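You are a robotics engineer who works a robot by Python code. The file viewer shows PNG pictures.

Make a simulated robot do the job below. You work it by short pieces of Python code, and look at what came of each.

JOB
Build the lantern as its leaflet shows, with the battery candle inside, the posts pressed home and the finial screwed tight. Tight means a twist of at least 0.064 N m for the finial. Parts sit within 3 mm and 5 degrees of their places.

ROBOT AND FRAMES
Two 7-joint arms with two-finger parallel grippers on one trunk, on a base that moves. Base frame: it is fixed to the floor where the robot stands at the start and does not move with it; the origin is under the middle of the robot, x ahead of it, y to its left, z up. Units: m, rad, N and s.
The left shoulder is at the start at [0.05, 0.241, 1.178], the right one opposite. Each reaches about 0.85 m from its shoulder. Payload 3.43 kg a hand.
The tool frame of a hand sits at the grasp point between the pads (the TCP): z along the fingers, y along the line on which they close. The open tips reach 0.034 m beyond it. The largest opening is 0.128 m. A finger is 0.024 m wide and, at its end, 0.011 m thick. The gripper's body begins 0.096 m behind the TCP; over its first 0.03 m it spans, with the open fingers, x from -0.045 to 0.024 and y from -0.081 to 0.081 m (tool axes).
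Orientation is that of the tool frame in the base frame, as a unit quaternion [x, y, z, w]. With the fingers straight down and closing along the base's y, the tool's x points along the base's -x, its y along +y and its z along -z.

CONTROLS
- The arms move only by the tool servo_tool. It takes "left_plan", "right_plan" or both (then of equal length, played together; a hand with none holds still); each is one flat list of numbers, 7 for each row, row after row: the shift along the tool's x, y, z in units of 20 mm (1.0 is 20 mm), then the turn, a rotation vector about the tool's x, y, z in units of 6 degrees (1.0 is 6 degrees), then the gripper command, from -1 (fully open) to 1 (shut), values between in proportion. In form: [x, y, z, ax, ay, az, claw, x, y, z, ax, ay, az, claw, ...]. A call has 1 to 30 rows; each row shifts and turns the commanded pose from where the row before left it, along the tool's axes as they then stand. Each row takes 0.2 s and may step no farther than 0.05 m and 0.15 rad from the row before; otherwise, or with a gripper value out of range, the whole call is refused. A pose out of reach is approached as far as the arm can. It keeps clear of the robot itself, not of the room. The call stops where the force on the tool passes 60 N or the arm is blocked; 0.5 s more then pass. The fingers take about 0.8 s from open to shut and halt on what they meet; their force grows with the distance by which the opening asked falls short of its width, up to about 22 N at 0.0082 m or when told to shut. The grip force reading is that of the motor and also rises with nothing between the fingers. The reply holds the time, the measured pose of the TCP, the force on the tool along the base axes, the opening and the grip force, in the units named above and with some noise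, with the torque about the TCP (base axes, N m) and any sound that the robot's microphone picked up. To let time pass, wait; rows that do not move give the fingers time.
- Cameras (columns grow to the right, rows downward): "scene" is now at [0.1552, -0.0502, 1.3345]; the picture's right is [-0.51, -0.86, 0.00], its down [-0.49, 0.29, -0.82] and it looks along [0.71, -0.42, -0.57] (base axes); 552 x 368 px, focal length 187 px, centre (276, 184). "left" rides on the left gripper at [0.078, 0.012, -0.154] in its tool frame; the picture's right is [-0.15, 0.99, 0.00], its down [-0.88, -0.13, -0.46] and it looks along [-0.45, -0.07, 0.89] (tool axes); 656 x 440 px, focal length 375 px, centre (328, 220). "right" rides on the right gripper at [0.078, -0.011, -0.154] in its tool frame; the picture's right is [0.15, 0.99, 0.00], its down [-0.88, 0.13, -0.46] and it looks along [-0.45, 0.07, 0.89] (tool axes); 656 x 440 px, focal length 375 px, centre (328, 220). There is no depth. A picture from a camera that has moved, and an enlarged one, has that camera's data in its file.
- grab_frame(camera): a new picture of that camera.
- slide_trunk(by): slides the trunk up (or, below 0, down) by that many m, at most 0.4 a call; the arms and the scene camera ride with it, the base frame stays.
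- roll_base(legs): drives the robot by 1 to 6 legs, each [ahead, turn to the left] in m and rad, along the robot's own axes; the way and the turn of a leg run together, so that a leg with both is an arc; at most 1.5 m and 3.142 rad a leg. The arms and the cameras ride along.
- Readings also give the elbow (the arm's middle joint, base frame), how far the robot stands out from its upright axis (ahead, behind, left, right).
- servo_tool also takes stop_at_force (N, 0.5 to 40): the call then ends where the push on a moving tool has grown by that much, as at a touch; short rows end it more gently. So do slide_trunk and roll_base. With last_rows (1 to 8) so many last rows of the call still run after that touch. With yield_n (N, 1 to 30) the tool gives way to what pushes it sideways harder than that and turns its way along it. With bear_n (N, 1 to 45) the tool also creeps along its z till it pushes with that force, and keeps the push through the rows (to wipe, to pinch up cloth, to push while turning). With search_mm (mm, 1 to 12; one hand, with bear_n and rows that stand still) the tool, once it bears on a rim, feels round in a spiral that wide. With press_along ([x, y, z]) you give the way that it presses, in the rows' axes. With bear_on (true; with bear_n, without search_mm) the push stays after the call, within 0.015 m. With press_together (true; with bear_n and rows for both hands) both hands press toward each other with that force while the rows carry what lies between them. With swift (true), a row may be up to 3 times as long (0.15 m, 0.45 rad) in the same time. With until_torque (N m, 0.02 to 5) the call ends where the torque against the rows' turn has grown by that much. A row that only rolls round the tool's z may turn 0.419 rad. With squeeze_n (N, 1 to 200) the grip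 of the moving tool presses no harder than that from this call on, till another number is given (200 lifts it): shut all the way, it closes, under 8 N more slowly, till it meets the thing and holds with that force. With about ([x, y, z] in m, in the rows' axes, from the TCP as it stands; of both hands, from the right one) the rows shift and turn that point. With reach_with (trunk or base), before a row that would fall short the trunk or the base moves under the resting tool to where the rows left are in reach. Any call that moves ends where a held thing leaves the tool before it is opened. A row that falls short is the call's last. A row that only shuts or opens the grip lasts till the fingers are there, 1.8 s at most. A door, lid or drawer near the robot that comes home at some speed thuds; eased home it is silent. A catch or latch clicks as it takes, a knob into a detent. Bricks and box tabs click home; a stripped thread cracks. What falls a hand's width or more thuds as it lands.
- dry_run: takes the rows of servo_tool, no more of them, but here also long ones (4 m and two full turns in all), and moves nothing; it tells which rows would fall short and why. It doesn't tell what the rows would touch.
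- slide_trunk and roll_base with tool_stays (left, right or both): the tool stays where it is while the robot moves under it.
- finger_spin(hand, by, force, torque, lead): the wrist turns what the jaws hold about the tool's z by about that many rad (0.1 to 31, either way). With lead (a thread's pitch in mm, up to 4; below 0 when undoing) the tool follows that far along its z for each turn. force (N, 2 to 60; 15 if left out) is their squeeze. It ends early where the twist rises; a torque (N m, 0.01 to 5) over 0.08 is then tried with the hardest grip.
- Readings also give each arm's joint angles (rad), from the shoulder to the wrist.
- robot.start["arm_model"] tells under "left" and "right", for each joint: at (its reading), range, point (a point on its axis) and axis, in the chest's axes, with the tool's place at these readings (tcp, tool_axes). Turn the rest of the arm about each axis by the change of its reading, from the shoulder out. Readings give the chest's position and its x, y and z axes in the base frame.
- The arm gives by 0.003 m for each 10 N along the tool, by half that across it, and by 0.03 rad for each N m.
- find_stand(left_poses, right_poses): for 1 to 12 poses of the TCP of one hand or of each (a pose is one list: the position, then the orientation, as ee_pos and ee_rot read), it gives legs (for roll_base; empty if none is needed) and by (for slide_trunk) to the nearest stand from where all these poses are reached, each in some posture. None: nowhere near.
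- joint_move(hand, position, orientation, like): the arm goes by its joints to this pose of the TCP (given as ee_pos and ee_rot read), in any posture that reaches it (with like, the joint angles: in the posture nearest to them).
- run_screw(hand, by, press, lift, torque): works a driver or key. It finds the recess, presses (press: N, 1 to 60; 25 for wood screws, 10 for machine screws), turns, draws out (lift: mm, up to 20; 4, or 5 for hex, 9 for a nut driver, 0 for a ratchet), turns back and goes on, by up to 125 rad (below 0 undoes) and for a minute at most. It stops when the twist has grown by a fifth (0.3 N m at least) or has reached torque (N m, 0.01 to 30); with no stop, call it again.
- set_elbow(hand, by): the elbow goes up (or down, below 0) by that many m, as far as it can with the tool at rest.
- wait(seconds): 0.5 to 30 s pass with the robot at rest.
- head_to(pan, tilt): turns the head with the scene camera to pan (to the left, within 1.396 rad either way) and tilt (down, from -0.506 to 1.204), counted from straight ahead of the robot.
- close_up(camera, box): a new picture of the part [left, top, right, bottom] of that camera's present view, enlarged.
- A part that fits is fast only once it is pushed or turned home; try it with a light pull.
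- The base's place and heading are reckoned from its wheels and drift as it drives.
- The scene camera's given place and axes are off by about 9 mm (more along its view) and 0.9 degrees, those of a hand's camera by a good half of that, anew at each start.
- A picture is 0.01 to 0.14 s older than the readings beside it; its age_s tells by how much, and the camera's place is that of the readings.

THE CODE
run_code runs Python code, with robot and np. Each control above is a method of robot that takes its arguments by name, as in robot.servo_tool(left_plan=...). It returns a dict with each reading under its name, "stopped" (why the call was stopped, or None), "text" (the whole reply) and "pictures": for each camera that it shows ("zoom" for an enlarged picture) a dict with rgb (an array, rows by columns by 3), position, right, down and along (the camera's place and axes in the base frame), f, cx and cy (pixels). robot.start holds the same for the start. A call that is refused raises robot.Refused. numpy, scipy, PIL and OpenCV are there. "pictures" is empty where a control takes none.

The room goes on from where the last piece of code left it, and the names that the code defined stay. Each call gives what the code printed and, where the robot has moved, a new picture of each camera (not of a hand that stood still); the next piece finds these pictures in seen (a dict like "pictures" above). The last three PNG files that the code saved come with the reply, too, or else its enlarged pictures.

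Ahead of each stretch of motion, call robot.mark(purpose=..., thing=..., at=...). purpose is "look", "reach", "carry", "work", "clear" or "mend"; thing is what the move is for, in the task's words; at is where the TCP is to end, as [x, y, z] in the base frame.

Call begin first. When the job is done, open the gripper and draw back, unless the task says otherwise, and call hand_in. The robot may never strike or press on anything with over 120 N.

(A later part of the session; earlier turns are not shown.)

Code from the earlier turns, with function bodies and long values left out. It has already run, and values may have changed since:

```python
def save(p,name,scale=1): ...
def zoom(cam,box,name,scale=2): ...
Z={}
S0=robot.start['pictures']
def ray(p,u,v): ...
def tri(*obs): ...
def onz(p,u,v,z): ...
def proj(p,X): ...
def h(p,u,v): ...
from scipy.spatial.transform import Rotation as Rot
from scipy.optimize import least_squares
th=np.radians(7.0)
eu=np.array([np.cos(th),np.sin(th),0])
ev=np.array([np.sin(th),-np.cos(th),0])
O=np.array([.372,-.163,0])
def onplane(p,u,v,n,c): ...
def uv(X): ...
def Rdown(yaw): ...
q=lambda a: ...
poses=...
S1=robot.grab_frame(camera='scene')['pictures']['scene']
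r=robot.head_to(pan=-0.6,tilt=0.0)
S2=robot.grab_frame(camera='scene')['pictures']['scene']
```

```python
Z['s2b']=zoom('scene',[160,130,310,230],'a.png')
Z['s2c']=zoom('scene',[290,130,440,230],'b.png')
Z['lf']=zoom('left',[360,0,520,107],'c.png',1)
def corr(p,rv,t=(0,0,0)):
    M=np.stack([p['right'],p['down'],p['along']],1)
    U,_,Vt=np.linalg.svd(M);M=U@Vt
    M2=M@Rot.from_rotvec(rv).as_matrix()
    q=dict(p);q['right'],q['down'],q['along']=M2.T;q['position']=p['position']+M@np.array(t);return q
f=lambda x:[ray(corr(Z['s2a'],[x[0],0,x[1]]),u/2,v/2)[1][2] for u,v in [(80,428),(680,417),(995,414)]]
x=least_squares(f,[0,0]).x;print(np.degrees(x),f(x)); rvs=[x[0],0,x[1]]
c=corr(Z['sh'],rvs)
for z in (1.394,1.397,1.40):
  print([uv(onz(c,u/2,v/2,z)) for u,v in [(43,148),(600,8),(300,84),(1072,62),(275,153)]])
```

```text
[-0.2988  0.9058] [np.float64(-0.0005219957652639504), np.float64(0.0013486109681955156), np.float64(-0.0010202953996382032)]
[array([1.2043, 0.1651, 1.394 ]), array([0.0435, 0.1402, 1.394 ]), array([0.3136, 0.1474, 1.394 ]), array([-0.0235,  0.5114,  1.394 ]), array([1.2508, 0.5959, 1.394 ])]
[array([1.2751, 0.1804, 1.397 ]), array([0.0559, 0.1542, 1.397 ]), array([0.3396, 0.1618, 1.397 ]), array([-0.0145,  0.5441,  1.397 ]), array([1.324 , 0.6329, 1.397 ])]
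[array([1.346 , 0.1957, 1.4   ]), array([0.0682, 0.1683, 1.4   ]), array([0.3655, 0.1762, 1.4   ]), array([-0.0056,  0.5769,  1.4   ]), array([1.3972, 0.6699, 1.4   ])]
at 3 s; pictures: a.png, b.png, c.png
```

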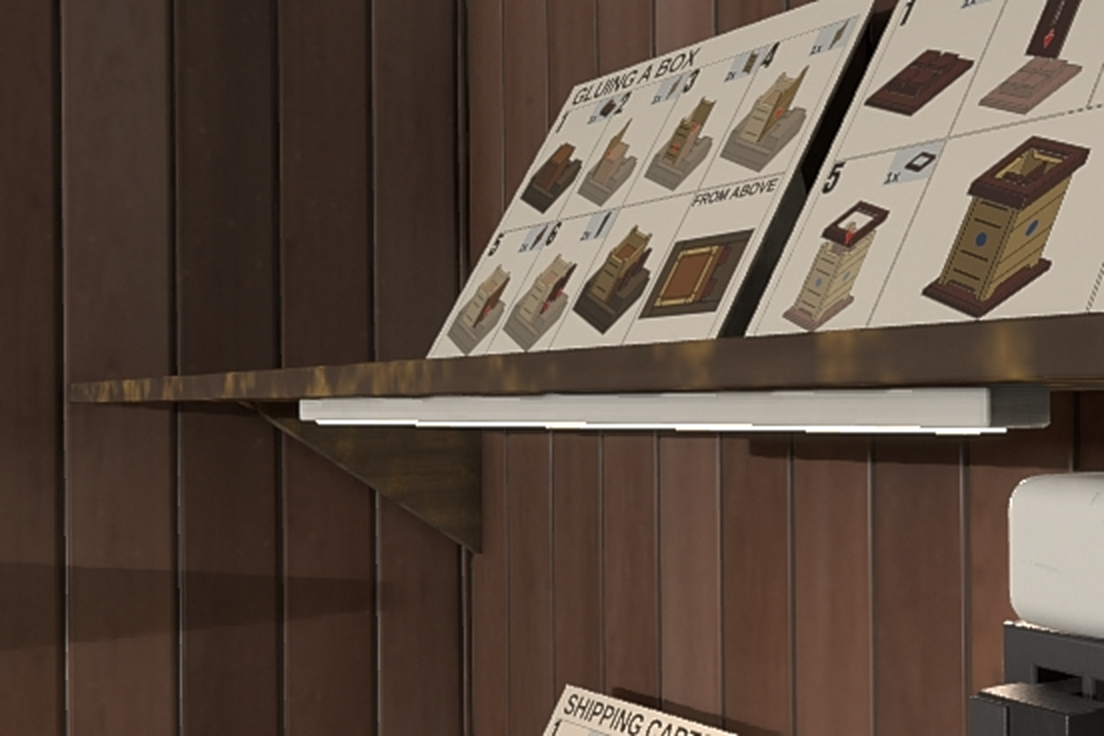

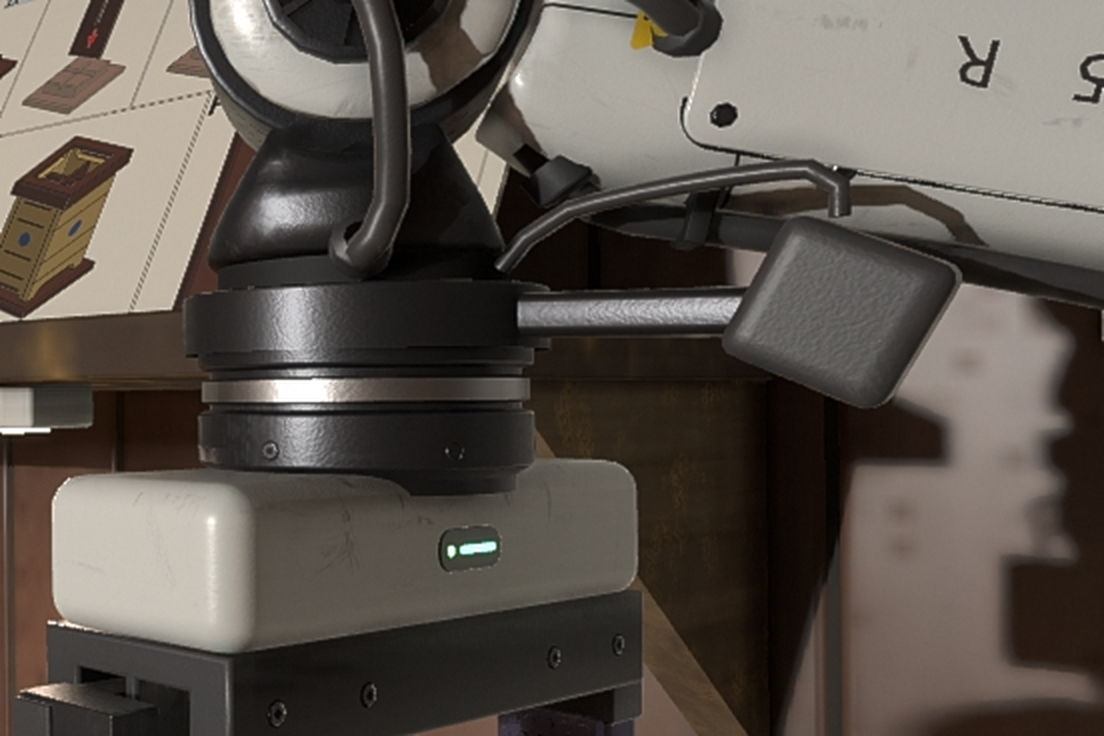

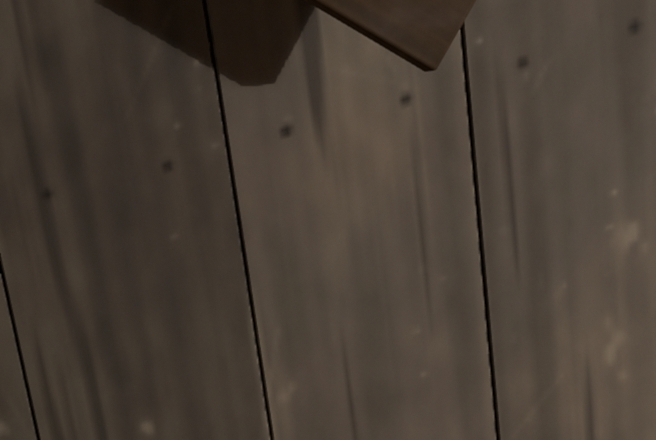

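```python
X,e=tri((Z['lf'],432,70),h(Z['fl'],1272,567));print(X,e,uv(X))
for u,v in [(1170,432),(1312,320)]: print(onz(Z['fl'],u/2,v/2,X[2]),uv(onz(Z['fl'],u/2,v/2,X[2])))
print('leg',onz(Z['fl'],1178/2,362/2,0))
print('wheel',[onz(Z['fl'],u/2,v/2,.1) for u,v in [(530,57),(735,92),(830,0)]])
c0=corr(S0['scene'],rvs);c1=corr(S1,rvs);c2=corr(S2,rvs)
X,e=tri(h(corr(Z['be'],rvs),627,468),h(c1,434,33),h(c2,303,655));print('bench corner',X,e,uv(X))
AM=robot.start['arm_model']
def fk(side,q):
    m=AM[side];R=np.eye(3);t=np.zeros(3);pts=[]
    for i in range(7):
        a=np.array(m['axis'][i]);a/=np.linalg.norm(a);p=np.array(m['point'][i])
        pts.append(R@p+t)
        Ri=Rot.from_rotvec(a*(q[i]-m['at'][i])).as_matrix()
        t=R@(p-Ri@p)+t;R=R@Ri
    return R@np.array(m['tcp'])+t,R@np.array(m['tool_axes']).T,np.array(pts)
print(fk('left',robot.start['left_joint angles']))
r=robot.dry_run(right_plan=[2,5,2,0,0,0,-1]);print(r['text'],r.keys())
import time
```

```text
[0.3439 0.7997 0.1113] [0.003, 0.003] [ 0.0894 -0.9589  0.1113]
[0.2723 0.6912 0.1113] [ 0.0052 -0.86    0.1113]
[0.1978 0.7449 0.1113] [-0.0622 -0.9224  0.1113]
leg [0.2309 0.7593 0.    ]
wheel [array([0.1314, 0.219 , 0.1   ]), array([0.131 , 0.3463, 0.1   ]), array([0.0778, 0.382 , 0.1   ])]
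bench corner [ 1.0476 -0.0656  0.8297] [0.0016, 0.0037, 0.0054] [ 0.6824 -0.0144  0.8297]
(array([ 0.3955,  0.4021, -0.0304]), array([[-1.    , -0.0003, -0.0004],
       [-0.0003,  1.    , -0.0001],
       [ 0.0004, -0.0001, -1.    ]]), array([[0.05  , 0.1768, 0.    ],
       [0.05  , 0.2412, 0.    ],
       [0.0628, 0.3187, 0.0498],
       [0.1117, 0.4943, 0.1692],
       [0.206 , 0.4756, 0.1884],
       [0.3956, 0.4022, 0.2056],
       [0.3956, 0.4021, 0.1506]]))
every row is in reach dict_keys(['stopped', 'text', 'every row is in reach', 'pictures'])
at 3 s; pictures: scene
```

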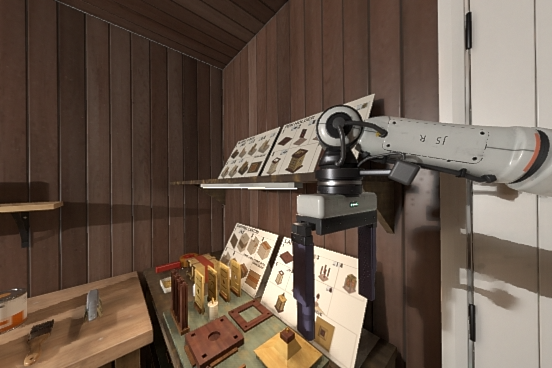

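```python
from scipy.spatial.transform import Slerp
from scipy.ndimage import gaussian_filter1d
ST={'r':robot.start}; GR={'left':-1.0,'right':-1.0}
def upd(r):
    if 'left_ee_pos' in r or 'right_ee_pos' in r:
        d=dict(ST['r']);d.update(r);ST['r']=d
    return r
def pose(side):
    r=ST['r'];return np.array(r[side+'_ee_pos'],float),Rot.from_quat(r[side+'_ee_rot'])
def claw(w): return float(np.clip(1-2*w/0.128,-1,1))
def plan_poses(p0,R0,wps,v=0.04,w=0.12,sm=0.5,ramp=2.0):
    P=[np.array(p0,float)];Rs=[R0]
    for p,R in wps: P.append(np.array(p,float));Rs.append(R if R is not None else Rs[-1])
    L=[max(np.hypot(np.linalg.norm(P[i+1]-P[i])/v,0),(Rs[i].inv()*Rs[i+1]).magnitude()/w,1e-6) for i in range(len(P)-1)]
    S=np.r_[0,np.cumsum(L)];N=600;s=np.linspace(0,S[-1],N)
    pp=np.stack([np.interp(s,S,np.array(P)[:,k]) for k in range(3)],1)
    qq=Slerp(S,Rot.concatenate(Rs))(np.clip(s,0,S[-1])).as_quat()
    for i in range(1,N):
        if qq[i]@qq[i-1]<0: qq[i]*=-1
    if len(P)>2 and sm>0:
        sg=min(sm/S[-1]*N,N/8)
        def smo(a):
            e=np.r_[2*a[0]-a[:0:-1],a,2*a[-1]-a[-2::-1]]
            return gaussian_filter1d(e,sg,axis=0)[N-1:2*N-1]
        pp=smo(pp);qq=smo(qq)
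    n=max(1,int(np.ceil(S[-1])))
    while True:
        k=np.arange(n)+.5;vel=np.minimum(1,np.minimum(k,n-k)/ramp) if ramp>0 else np.ones(n)
        if vel.sum()>=S[-1]-1e-9: break
        n+=1
    ss=np.cumsum(vel)/vel.sum()*S[-1]
    return [(np.array([np.interp(x,s,pp[:,k]) for k in range(3)]),Rot.from_quat([np.interp(x,s,qq[:,k]) for k in range(4)])) for x in ss]
def to_rows(p0,R0,ps,g0,g1=None,gspan=(0,1)):
    rows=[];n=len(ps)
    for i,(p,R) in enumerate(ps):
        g=g0 if g1 is None else g0+(g1-g0)*np.clip(((i+1)/n-gspan[0])/(gspan[1]-gspan[0]),0,1)
        rows+=list(R0.inv().apply(p-p0)/0.02)+list(np.degrees((R0.inv()*R).as_rotvec())/6)+[g];p0,R0=p,R
    return [float(x) for x in rows]
def show(side='left'):
    r=ST['r'];print('t',r['clock'],'stop',r['stopped'],'|pos',r[side+'_ee_pos'],'rot',r[side+'_ee_rot'],'F',r[side+'_wrist_force'],'M',r[side+'_moment'],'w',r[side+'_gripper_width'],'gf',r[side+'_grasp_force'],'q',r[side+'_joint angles'],'elbow',r[side+'_elbow'],'chest',r['chest position'])
def go(side,wps,width=None,gspan=(0,1),dry=False,v=0.04,w=0.12,sm=0.5,ramp=2.0,start=None,**kw):
    p0,R0=pose(side) if start is None else start
    ps=plan_poses(p0,R0,wps,v,w,sm,ramp)
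    g1=None if width is None else claw(width)
    rows=to_rows(p0,R0,ps,GR[side],g1,gspan)
    assert len(ps)<=30,len(ps)
    if dry:
        t=robot.dry_run(**{side+'_plan':rows})['text'];print(len(ps),t);return ps
    r=upd(robot.servo_tool(**{side+'_plan':rows},**kw))
    if g1 is not None: GR[side]=g1
    show(side);return r
def Rlook(yaw,tilt):
    # hand whose camera looks toward heading yaw (deg), fingers leaning that way by tilt (deg)
    return Rot.from_euler('z',yaw,degrees=True)*Rot.from_euler('y',-tilt,degrees=True)*Rot.from_quat([0,1,0,0])
print(Rlook(77,45).as_matrix())
wR=[([0.285,-0.235,1.19],Rlook(35,18)),([0.315,-0.16,1.15],Rlook(77,45))]
ps=go('right',wR,dry=True)
for p,R in ps: print(p,p+R.apply([0,0,-.236]),p+R.apply([-.045,-.081,-.14]),p+R.apply([-.045,.081,-.14]))
```

```text
[[-0.1591 -0.9744  0.1591]
 [-0.689   0.225   0.689 ]
 [-0.7071  0.     -0.7071]]
15 right hand would fall short: row 12, 13, 14 (row 12: joint 1, 7 at its end (1 is at the shoulder); short by 0.012 m and 0.122 rad; another posture of the arm reaches the last pose; with reach_with the robot looks for a place from which the rows are in reach)
[ 0.3303 -0.2877  1.2443] [ 0.3277 -0.2887  1.4803] [ 0.3759 -0.3681  1.3845] [ 0.3716 -0.2062  1.3852]
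[ 0.3241 -0.2805  1.2369] [ 0.3123 -0.2851  1.4726] [ 0.3704 -0.359   1.3779] [ 0.3532 -0.198   1.3802]
[ 0.3159 -0.2709  1.227 ] [ 0.2923 -0.2813  1.4616] [ 0.3627 -0.3469  1.3692] [ 0.3286 -0.1886  1.3728]
[ 0.3076 -0.2613  1.2171] [ 0.273  -0.2787  1.4499] [ 0.3547 -0.3348  1.3606] [ 0.3039 -0.181   1.3645]
[ 0.2994 -0.2517  1.2073] [ 0.2547 -0.2772  1.4376] [ 0.3464 -0.3227  1.352 ] [ 0.2795 -0.1751  1.3553]
[ 0.2913 -0.2421  1.1974] [ 0.2376 -0.2768  1.4246] [ 0.338  -0.3107  1.3434] [ 0.2558 -0.171   1.3453]
[ 0.2873 -0.2323  1.189 ] [ 0.2269 -0.2796  1.4122] [ 0.3339 -0.3004  1.3352] [ 0.2377 -0.17    1.3368]
[ 0.2902 -0.222   1.1831] [ 0.2268 -0.2868  1.401 ] [ 0.338  -0.2929  1.3276] [ 0.2293 -0.1729  1.3316]
[ 0.2943 -0.2117  1.1776] [ 0.2303 -0.2947  1.389 ] [ 0.344  -0.2856  1.3199] [ 0.2237 -0.1773  1.326 ]
[ 0.2985 -0.2014  1.1721] [ 0.2358 -0.3021  1.3761] [ 0.3504 -0.278   1.3121] [ 0.2197 -0.1825  1.3191]
[ 0.3026 -0.191   1.1665] [ 0.2433 -0.3088  1.3623] [ 0.3571 -0.2701  1.3043] [ 0.2174 -0.1883  1.3112]
[ 0.3067 -0.1807  1.161 ] [ 0.2528 -0.3146  1.3477] [ 0.3641 -0.2617  1.2964] [ 0.2168 -0.1945  1.3021]
[ 0.3109 -0.1703  1.1555] [ 0.2643 -0.3193  1.3325] [ 0.3713 -0.2529  1.2886] [ 0.2179 -0.2009  1.2919]
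[ 0.314  -0.1626  1.1514] [ 0.274  -0.3219  1.3208] [ 0.3769 -0.246   1.2828] [ 0.22   -0.2057  1.2837]
[ 0.315 -0.16   1.15 ] [ 0.2775 -0.3226  1.3169] [ 0.3788 -0.2437  1.2808] [ 0.221  -0.2072  1.2808]
at 3 s; pictures: scene
```

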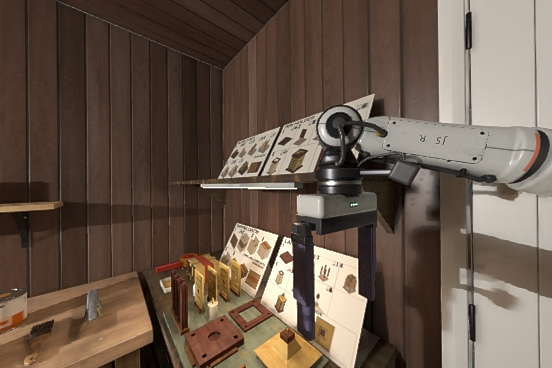

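```python
CAMP={'left':np.array([.078,.012,-.154]),'right':np.array([.078,-.011,-.154])}
def aim(side,tcp,target,R0,ang=22,roll=0):
    R=R0;dt=np.array([-np.sin(np.radians(ang)),-CAMP[side][1]/.17,np.cos(np.radians(ang))]);dt/=np.linalg.norm(dt)
    for _ in range(10):
        d=np.array(target)-(np.array(tcp)+R.apply(CAMP[side]));d/=np.linalg.norm(d)
        a=R0.apply(dt);ax=np.cross(a,d);R=Rot.from_rotvec(d*np.radians(roll))*Rot.from_rotvec(ax/np.linalg.norm(ax)*np.arccos(a@d))*R0
    return R
p0,R0=pose('right')
for roll in (0,-15,-30):
    Rr=aim('right',[.32,-.16,1.13],[.402,.199,1.02],R0,roll=roll)
    mid=Slerp([0,1],Rot.concatenate([R0,Rr]))(0.4)
    wR=[([0.285,-0.235,1.18],mid),([0.32,-0.16,1.13],Rr)]
    print(roll,Rr.as_matrix(),np.degrees((R0.inv()*Rr).magnitude()))
    ps=go('right',wR,dry=True)
    if roll==-15:
      for p,R in ps: print(p,p+R.apply([0,0,-.236]),p+R.apply([-.045,-.081,-.14]),p+R.apply([-.045,.081,-.14]))
```

```text
0 [[-0.9101 -0.4081 -0.0724]
 [-0.2545  0.4122  0.8748]
 [-0.3272  0.8145 -0.479 ]] 66.39631464708785
12 every row is in reach
-15 [[-0.7844 -0.6201 -0.0125]
 [-0.3416  0.4151  0.8432]
 [-0.5177  0.6657 -0.5374]] 68.41173184358301
12 right hand would fall short: row 11, 12 (row 11: joint 1, 7 at its end (1 is at the shoulder); short by 0.006 m and 0.052 rad; another posture of the arm reaches the last pose; with reach_with the robot looks for a place from which the rows are in reach)
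[ 0.3294 -0.2867  1.2426] [ 0.328  -0.2924  1.4786] [ 0.3749 -0.3703  1.3809] [ 0.3723 -0.2084  1.3848]
[ 0.3206 -0.2763  1.2301] [ 0.314  -0.2994  1.4649] [ 0.3667 -0.3677  1.3631] [ 0.3565 -0.2068  1.3786]
[ 0.3087 -0.2626  1.2134] [ 0.2967 -0.3088  1.4445] [ 0.3566 -0.3636  1.3386] [ 0.3358 -0.2059  1.3691]
[ 0.2969 -0.2488  1.1967] [ 0.2811 -0.318   1.4218] [ 0.3474 -0.3585  1.3133] [ 0.3158 -0.2061  1.358 ]
[ 0.2886 -0.2353  1.1817] [ 0.2704 -0.3269  1.3984] [ 0.3423 -0.3527  1.289 ] [ 0.2999 -0.2074  1.3469]
[ 0.2909 -0.2225  1.1717] [ 0.2722 -0.3358  1.3779] [ 0.3488 -0.3464  1.2691] [ 0.2956 -0.2103  1.3391]
[ 0.2967 -0.21    1.1633] [ 0.2791 -0.3438  1.3569] [ 0.3593 -0.3391  1.2504] [ 0.2956 -0.214   1.3312]
[ 0.3025 -0.1975  1.155 ] [ 0.2877 -0.3504  1.3341] [ 0.3706 -0.3305  1.2315] [ 0.2967 -0.2179  1.3215]
[ 0.3083 -0.185   1.1467] [ 0.2979 -0.3553  1.3097] [ 0.3824 -0.3205  1.2125] [ 0.2989 -0.2219  1.3102]
[ 0.3142 -0.1725  1.1383] [ 0.3097 -0.3582  1.2839] [ 0.3947 -0.3091  1.1934] [ 0.3023 -0.2257  1.2971]
[ 0.3185 -0.1631  1.1321] [ 0.3195 -0.359   1.2637] [ 0.4041 -0.2996  1.1793] [ 0.3056 -0.2283  1.2863]
[ 0.32 -0.16  1.13] [ 0.323  -0.359   1.2568] [ 0.4073 -0.2963  1.1746] [ 0.3068 -0.2291  1.2825]
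-30 [[-0.612  -0.7885  0.0613]
 [-0.4264  0.3942  0.8141]
 [-0.6661  0.4721 -0.5775]] 73.07685666612159
13 right hand would fall short: row 11, 12 (row 11: joint 7 at its end (1 is at the shoulder); short by 0.013 m and 0.105 rad; another posture of the arm reaches the last pose; with reach_with the robot looks for a place from which the rows are in reach)
at 3 s; pictures: scene
```

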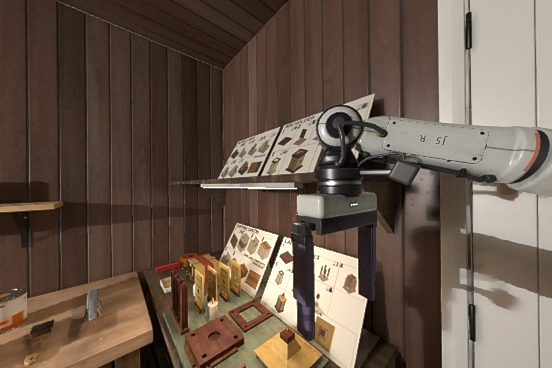

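```python
Rr=aim('right',[.32,-.16,1.13],[.402,.199,1.02],R0,roll=3)
mid=Slerp([0,1],Rot.concatenate([R0,Rr]))(0.4)
wR=[([0.282,-0.235,1.18],mid),([0.32,-0.16,1.13],Rr)]
robot.mark(purpose='clear',thing='right hand clear of the shelf before driving to the lantern parts',at=[0.32,-0.16,1.13])
r=go('right',wR)
print(r['text'],Rr.as_quat())
```

```text
t 7.0 stop None |pos [0.3193, -0.1593, 1.13] rot [-0.179, 0.839, 0.51, 0.06] F [0.0, -1.5, 0.8] M [0.05, -0.02, -0.02] w 0.128 gf 0.2 q [-1.131, 1.686, 1.337, 2.168, -0.49, 1.11, -3.011] elbow [0.1036, -0.5455, 1.1963] chest [-0.0004, 0.0, 1.1777]
clock: 7.0
left_ee_pos: [0.3958, 0.4007, 1.1482]
left_ee_rot: [0.0, 1.0, 0.0, 0.0]
left_wrist_force: [-0.6, 0.5, 0.1]
left_moment: [-0.02, -0.03, 0.0]
left_gripper_width: 0.1278
left_grasp_force: 0.1
left_joint angles: [-0.25, 2.159, 0.483, 1.695, 2.159, -1.658, 0.368]
left_elbow: [0.1116, 0.4926, 1.3438]
right_ee_pos: [0.3193, -0.1593, 1.13]
right_ee_rot: [-0.179, 0.839, 0.51, 0.06]
right_wrist_force: [0.0, -1.5, 0.8]
right_moment: [0.05, -0.02, -0.02]
right_gripper_width: 0.128
right_grasp_force: 0.2
right_joint angles: [-1.131, 1.686, 1.337, 2.168, -0.49, 1.11, -3.011]
right_elbow: [0.1036, -0.5455, 1.1963]
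right joints allow a turn about the tool's z of: [6.109, 0.0]
trunk travel left (down, up): [-0.349, 0.052]
robot x, y, heading: [-0.0011, -0.0005, -0.003]
stands out: [0.441, 0.28, 0.565, 0.61]
chest position: [-0.0004, 0.0, 1.1777]
chest axes: [[1.0, 0.0, 0.0], [0.0, 1.0, 0.0], [0.0, 0.0, 1.0]]
head pan, tilt: [-0.6, 0.0] [-0.1789  0.8371  0.5134  0.0605]
at 7 s; pictures: scene, right
```

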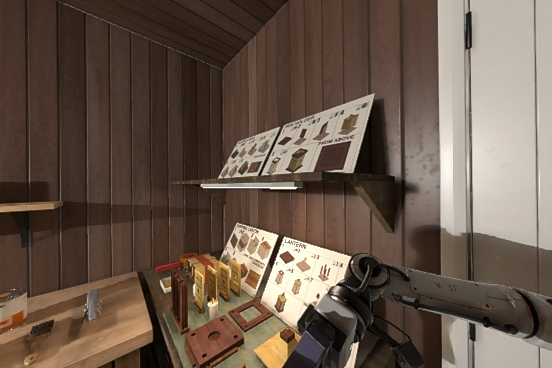

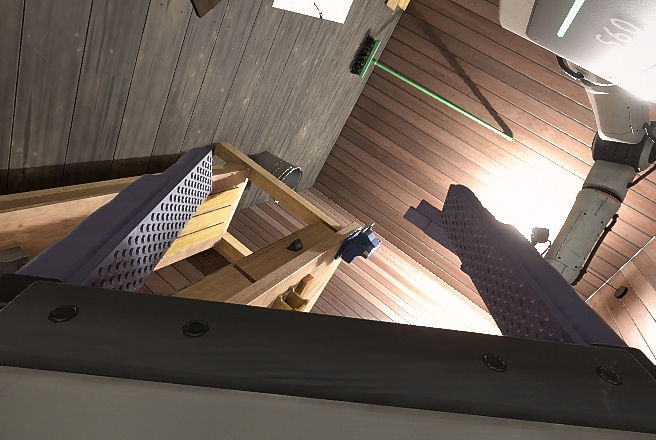

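```python
Z['L']=zoom('scene',[262,232,362,299],'a.png')
Z['L2']=zoom('scene',[255,265,345,325],'b.png')
Z['s2d']=zoom('scene',[280,140,410,227],'c.png')
Z['s2e']=robot.close_up(camera='scene',box=[160,255,260,345])['pictures']['zoom']
```

```text
at 7 s; pictures: a.png, b.png, c.png
```

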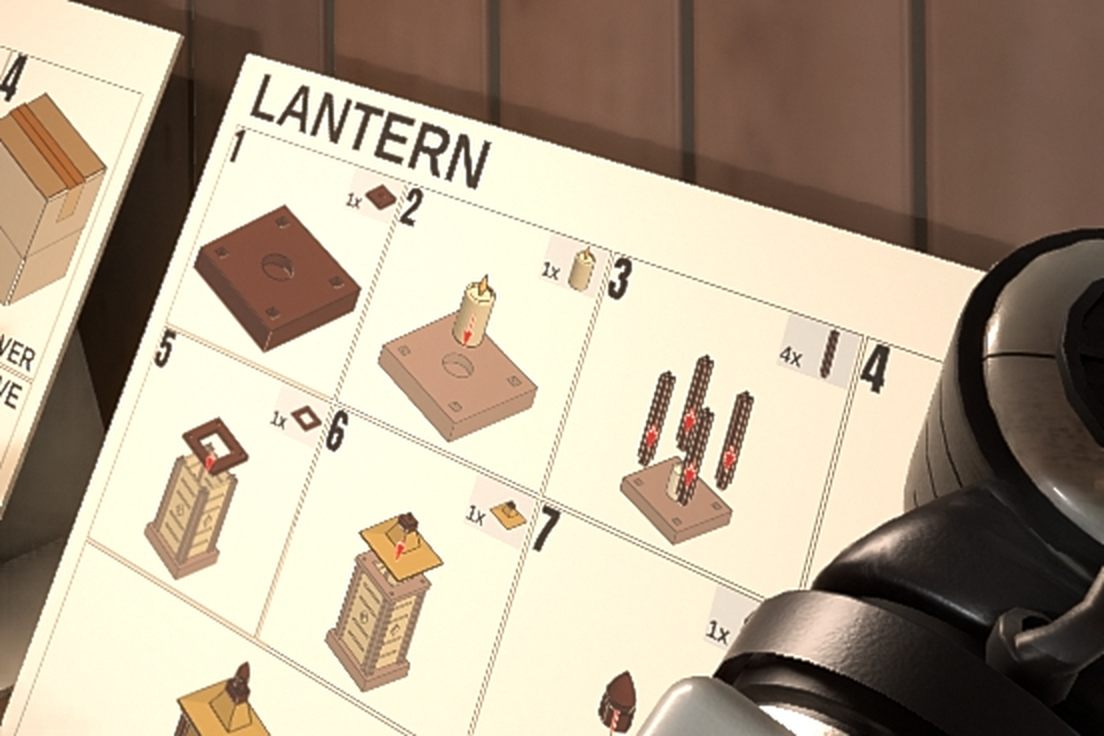

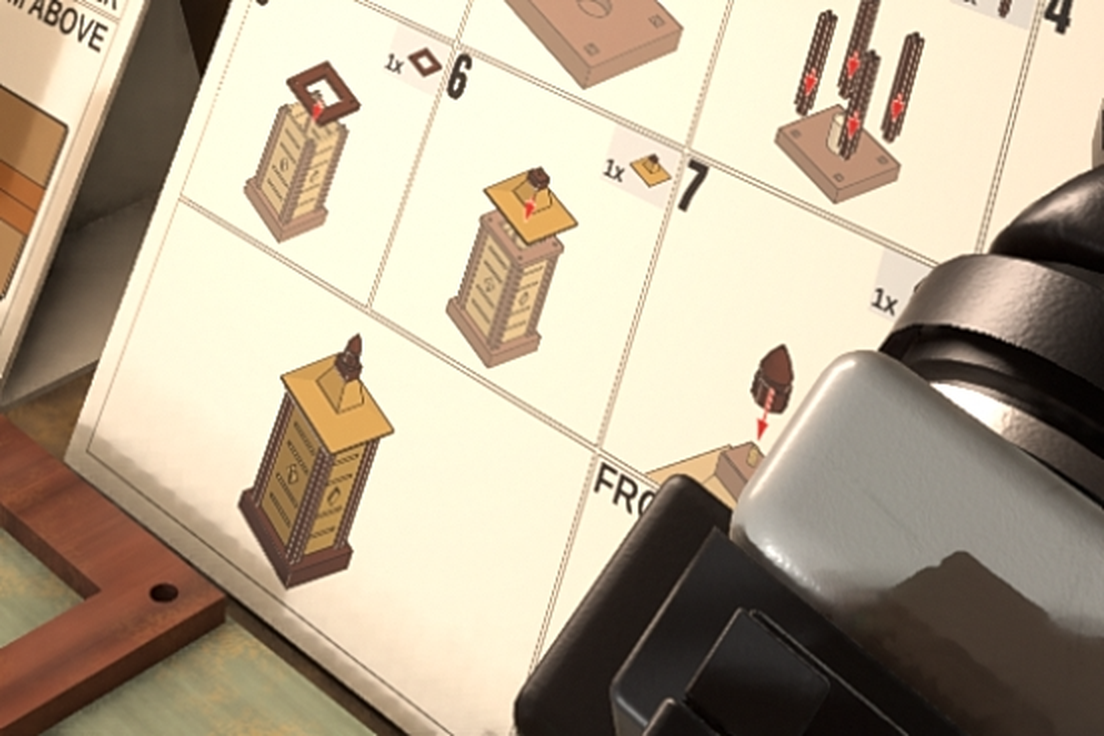

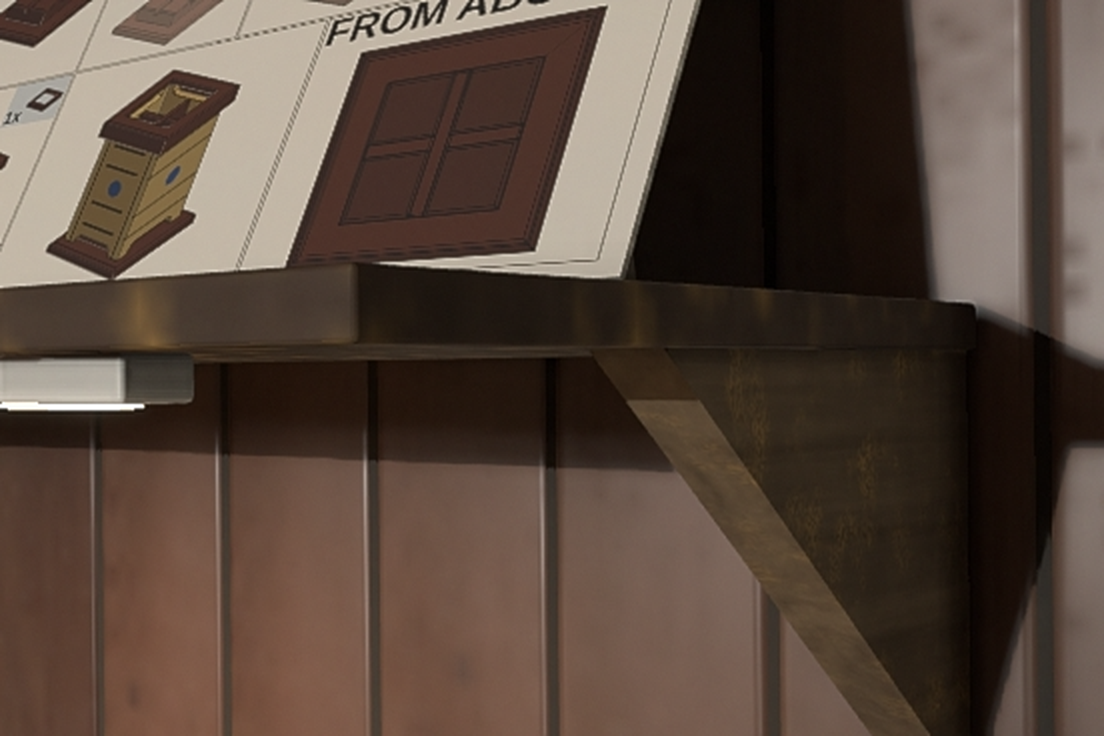

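```python
robot.mark(purpose='reach',thing='the lantern parts on the table',at=[0.97,-0.09,1.148])
r=upd(robot.roll_base(legs=[[0,0.96],[0.628,-0.838]]))
print(r['text'])
x=r['robot x, y, heading'];print(uv(np.array([x[0],x[1],0])),np.degrees(x[2]))
```

```text
clock: 13.1
left_ee_pos: [0.8682, 0.765, 1.1491]
left_ee_rot: [-0.063, 0.998, 0.0, -0.001]
left_wrist_force: [0.2, 0.3, 0.7]
left_moment: [-0.02, 0.0, -0.04]
left_gripper_width: 0.1278
left_grasp_force: 0.0
left_joint angles: [-0.25, 2.159, 0.483, 1.693, 2.159, -1.66, 0.367]
left_elbow: [0.5774, 0.8213, 1.3452]
right_ee_pos: [0.8622, 0.1989, 1.1296]
right_ee_rot: [-0.232, 0.826, 0.513, 0.027]
right_wrist_force: [-0.7, -0.1, -0.9]
right_moment: [0.01, -0.04, -0.03]
right_gripper_width: 0.128
right_grasp_force: 0.0
right_joint angles: [-1.129, 1.684, 1.333, 2.168, -0.49, 1.11, -3.011]
right_elbow: [0.6963, -0.2141, 1.1917]
trunk travel left (down, up): [-0.349, 0.053]
robot x, y, heading: [0.5264, 0.314, 0.131]
stands out: [0.44, 0.28, 0.565, 0.61]
chest position: [0.5269, 0.3176, 1.178]
chest axes: [[0.9922, 0.1247, 0.0004], [-0.1247, 0.9922, -0.0001], [-0.0004, 0.0, 1.0]]
head pan, tilt: [-0.6, 0.0]
[ 0.2114 -0.4546  0.    ] 7.505747116213785
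at 13 s; pictures: scene, right, left
```

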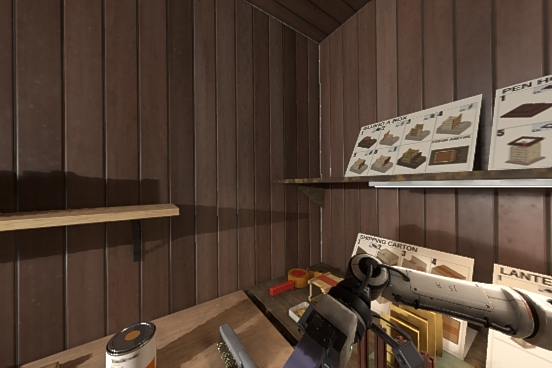

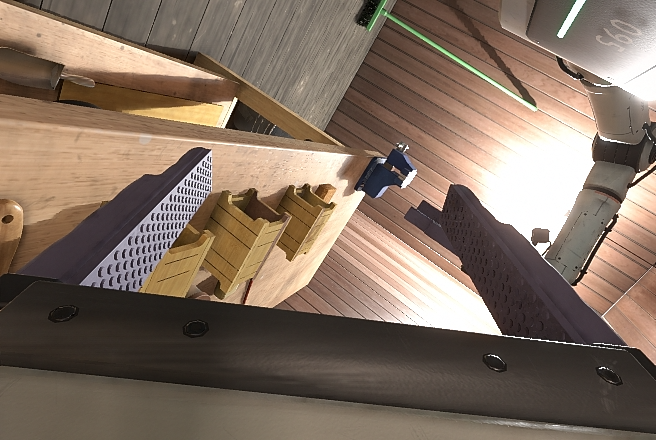

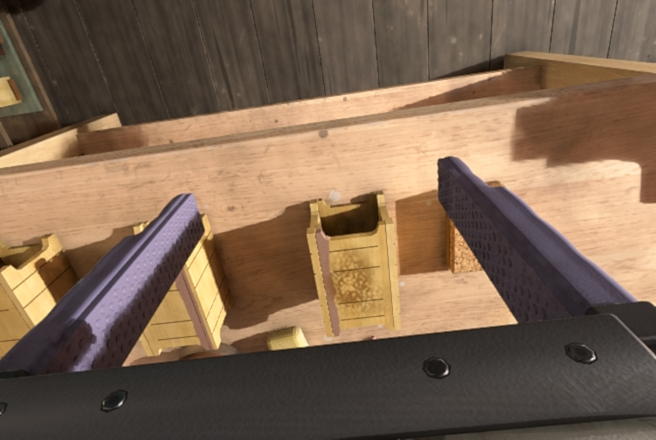

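```python
S3=dict(seen)
L=S3['left']
for u,v,z in [(117,114,0),(505,55,0),(0,175,.83),(328,135,.83),(656,86,.83),(55,132,0)]: print(uv(onz(L,u,v,z)))
Z['s3a']=zoom('scene',[265,140,395,227],'a.png')
```

```text
[ 0.6825 -0.1232  0.    ]
[ 0.6851 -1.4193  0.    ]
[ 0.6383 -0.4139  0.83  ]
[ 0.6482 -0.8547  0.83  ]
[ 0.6465 -1.2521  0.83  ]
[0.71   0.1149 0.    ]
at 13 s; pictures: a.png
```

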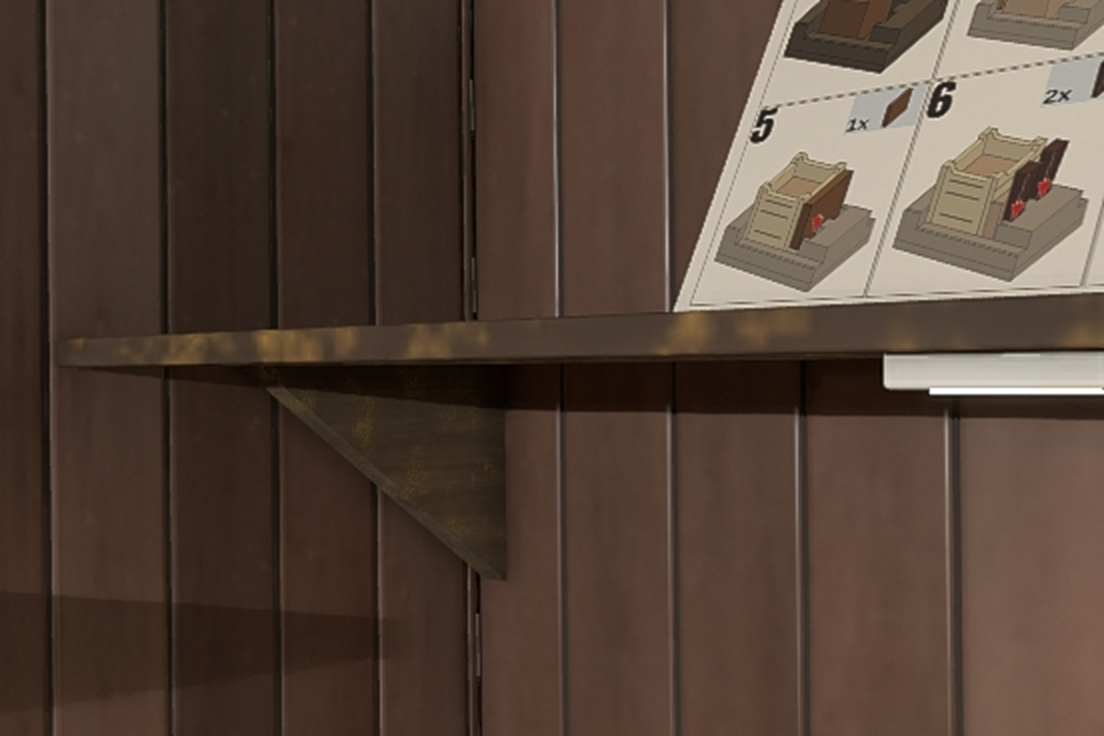

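```python
for n,a,b in [('shelf far corner',(72,402),(61,365)),('lamp far end',(300,419),(884,387)),('bracket bottom',(481,552),(505,580))]:
    X,e=tri(h(corr(Z['s2b'],rvs),*a),h(corr(Z['s3a'],rvs),*b));print(n,uv(X),e)
print(uv(onplane(corr(Z['s2d'],rvs),357/2,343/2,ev,O@ev+.19)))
```

```text
shelf far corner [1.2511 0.1735 1.396 ] [0.0005, 0.0005]
lamp far end [0.6973 0.1876 1.3829] [0.0005, 0.0005]
bracket bottom [1.2196 0.5672 1.2216] [0.0013, 0.0013]
[0.0203 0.19   1.3992]
at 13 s; pictures: none, as the robot has not moved
```

```python
print('pin top',uv(onplane(corr(Z['a'],rvs),293/2,308/2,eu,O@eu+.505)))
x=ST['r']['robot x, y, heading'];Rb=Rot.from_euler('z',0.125)
tp=np.array([.5269,.3176,0])+Rb.apply([.31,.35,1.15])
ps=go('left',[(tp,Rlook(7.2-80,0))],dry=True);print(tp)
```

```text
pin top [0.505  0.0571 1.0509]
14 every row is in reach
[0.7908 0.7035 1.15  ]
at 13 s; pictures: scene
```

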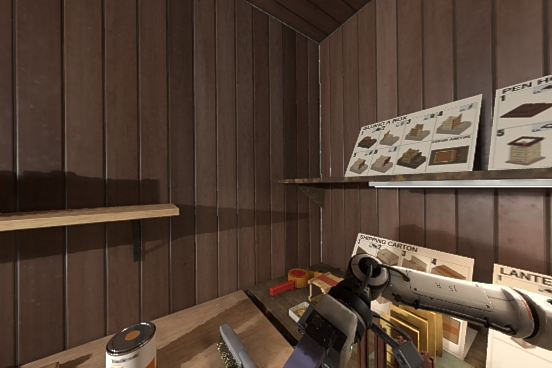

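```python
robot.mark(purpose='reach',thing='battery candle',at=[0.915,-0.143,1.15])
r=go('left',[(tp,Rlook(7.2-80,0))],w=0.14)
if not r['stopped']:
    r=upd(robot.roll_base(legs=[[0.09,-1.75],[0.075,0]]))
    print(r['stopped'])
    r=upd(robot.head_to(pan=0.45,tilt=0.55))
    print(r['text'])
    x=r['robot x, y, heading'];print(uv(np.array([x[0],x[1],0])),np.degrees(x[2]))
```

```text
t 16.0 stop None |pos [0.7925, 0.704, 1.1489] rot [0.595, 0.804, 0.002, -0.001] F [0.2, -0.4, -0.1] M [0.0, 0.0, 0.02] w 0.1278 gf 0.0 q [-0.126, 1.95, 0.663, 2.047, 2.161, -1.822, -0.695] elbow [0.5434, 0.8493, 1.2995] chest [0.5278, 0.3174, 1.1767]
None
clock: 23.2
left_ee_pos: [0.9204, -0.1385, 1.1489]
left_ee_rot: [0.998, 0.067, 0.001, 0.001]
left_wrist_force: [-0.6, 0.7, 0.9]
left_moment: [0.0, -0.01, 0.02]
left_gripper_width: 0.1278
left_grasp_force: 0.1
left_joint angles: [-0.124, 1.951, 0.663, 2.049, 2.162, -1.82, -0.691]
left_elbow: [1.1059, 0.0849, 1.2998]
right_ee_pos: [0.4099, -0.1263, 1.1305]
right_ee_rot: [0.481, 0.71, 0.31, 0.41]
right_wrist_force: [-0.3, 0.4, 0.4]
right_moment: [0.0, 0.0, 0.01]
right_gripper_width: 0.128
right_grasp_force: 0.0
right_joint angles: [-1.127, 1.684, 1.333, 2.168, -0.49, 1.11, -3.011]
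right_elbow: [0.0327, 0.1091, 1.1961]
trunk travel left (down, up): [-0.348, 0.053]
robot x, y, heading: [0.587, 0.1865, -1.614]
stands out: [0.393, 0.28, 0.596, 0.61]
chest position: [0.5829, 0.1871, 1.1777]
chest axes: [[-0.0395, -0.9992, 0.0], [0.9992, -0.0395, 0.0], [0.0, 0.0, 1.0]]
head pan, tilt: [0.449, 0.552]
[ 0.256  -0.3207  0.    ] -92.47538813411488
at 23 s; pictures: scene, right, left
```

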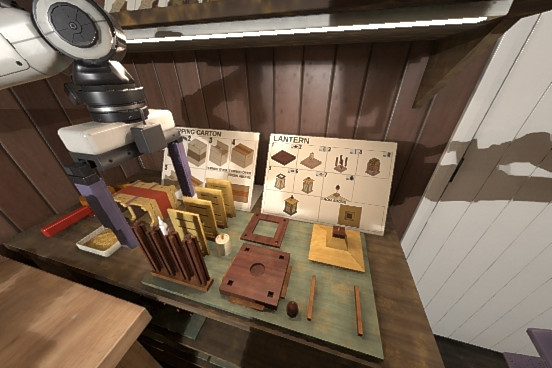

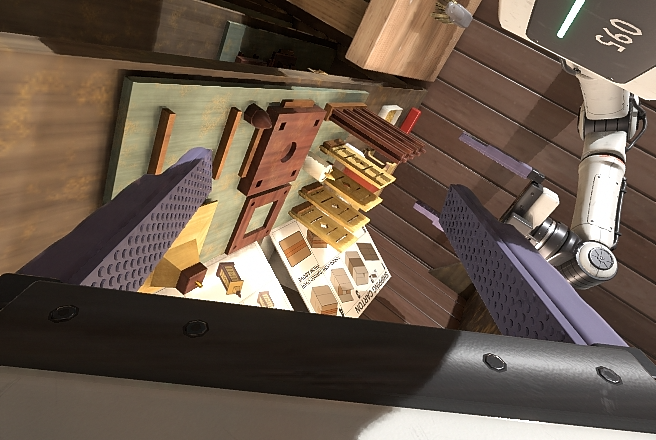

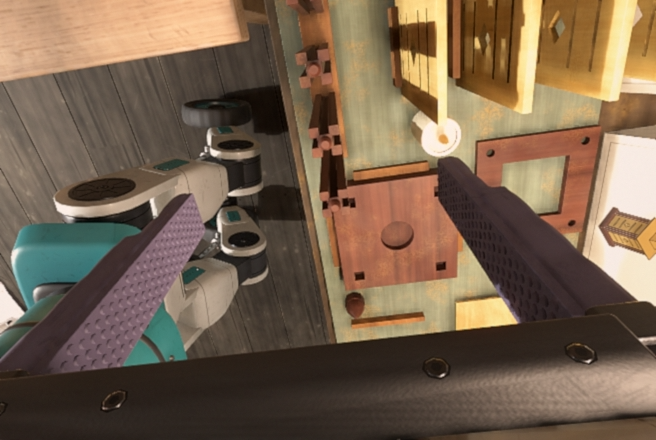

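```python
import cv2,pickle
SZ={'scene':(552,368,187.3),'left':(656,440,375.2),'right':(656,440,375.2)}
def mosaic(cam,box,k=4):
    W,H,f0=SZ[cam];l,t,r_,b=box
    tw,thh=W/k,H/k
    nx=max(1,int(np.ceil((r_-l-4)/(tw-4))));ny=max(1,int(np.ceil((b-t-4)/(thh-4))))
    xs=np.linspace(l,r_-tw,nx) if nx>1 else [(l+r_-tw)/2];ys=np.linspace(t,b-thh,ny) if ny>1 else [(t+b-thh)/2]
    tiles=[]
    for y in ys:
        for x in xs:
            x=float(np.clip(x,0,W-tw));y=float(np.clip(y,0,H-thh))
            tiles.append(robot.close_up(camera=cam,box=[x,y,x+tw,y+thh])['pictures']['zoom'])
    f=tiles[0]['f'];kk=f/f0
    ow,oh=int((r_-l)*kk),int((b-t)*kk);cx=(W/2-l)*kk;cy=(H/2-t)*kk
    acc=np.zeros((oh,ow,3),np.float32);wt=np.zeros((oh,ow),np.float32)
    yy,xx=np.mgrid[0:H,0:W];w0=np.minimum(np.minimum(xx,W-1-xx),np.minimum(yy,H-1-yy)).astype(np.float32)
    for p in tiles:
        s=f/p['f'];M=np.array([[s,0,cx-.5-s*(p['cx']-.5)],[0,s,cy-.5-s*(p['cy']-.5)]])
        w_=cv2.warpAffine(w0,M,(ow,oh));acc+=cv2.warpAffine(p['rgb'].astype(np.float32),M,(ow,oh),flags=cv2.INTER_CUBIC,borderMode=cv2.BORDER_REPLICATE)*w_[...,None];wt+=w_
    q={a:np.mean([p[a] for p in tiles],0) for a in ('position','right','down','along')}
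    q.update(rgb=np.clip(acc/np.maximum(wt,1e-6)[...,None],0,255).astype(np.uint8),f=f,cx=cx,cy=cy,cam=cam,tiles=[{a:b for a,b in p.items() if a!='rgb'} for p in tiles])
    if cam!='scene': q['tcp']=pose(cam)
    q['ltcp']=pose('left')
    return q
V={}
t0=time.time()
V['L0']=mosaic('left',[280,0,656,340],4)
V['S0']=mosaic('scene',[120,170,390,365],6)
V['R0']=mosaic('right',[100,70,440,300],5)
print(time.time()-t0)
for t in V['L0']['tiles'][:4]: print(t)
save(V['L0'],'a.png');save(V['S0'],'b.png');save(V['R0'],'c.png')
```

```text
19.55051898956299
{'position': array([ 0.9979, -0.1391,  1.304 ]), 'right': array([-0.0142, -0.9999,  0.0012]), 'down': array([-0.891 ,  0.0132,  0.4537]), 'along': array([-0.4537,  0.0054, -0.8911]), 'f': 1500.8, 'cx': 192.0, 'cy': 880.0, 'age_s': 0.128}
{'position': array([ 0.9979, -0.1391,  1.304 ]), 'right': array([-0.0142, -0.9999,  0.0012]), 'down': array([-0.891 ,  0.0132,  0.4537]), 'along': array([-0.4537,  0.0054, -0.8911]), 'f': 1500.8, 'cx': -232.0, 'cy': 880.0, 'age_s': 0.128}
{'position': array([ 0.9979, -0.1391,  1.304 ]), 'right': array([-0.0142, -0.9999,  0.0012]), 'down': array([-0.891 ,  0.0132,  0.4537]), 'along': array([-0.4537,  0.0054, -0.8911]), 'f': 1500.8, 'cx': -656.0, 'cy': 880.0, 'age_s': 0.128}
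{'position': array([ 0.9979, -0.1391,  1.304 ]), 'right': array([-0.0142, -0.9999,  0.0012]), 'down': array([-0.891 ,  0.0132,  0.4537]), 'along': array([-0.4537,  0.0054, -0.8911]), 'f': 1500.8, 'cx': 192.0, 'cy': 573.2, 'age_s': 0.128}
at 23 s; pictures: a.png, b.png, c.png
```

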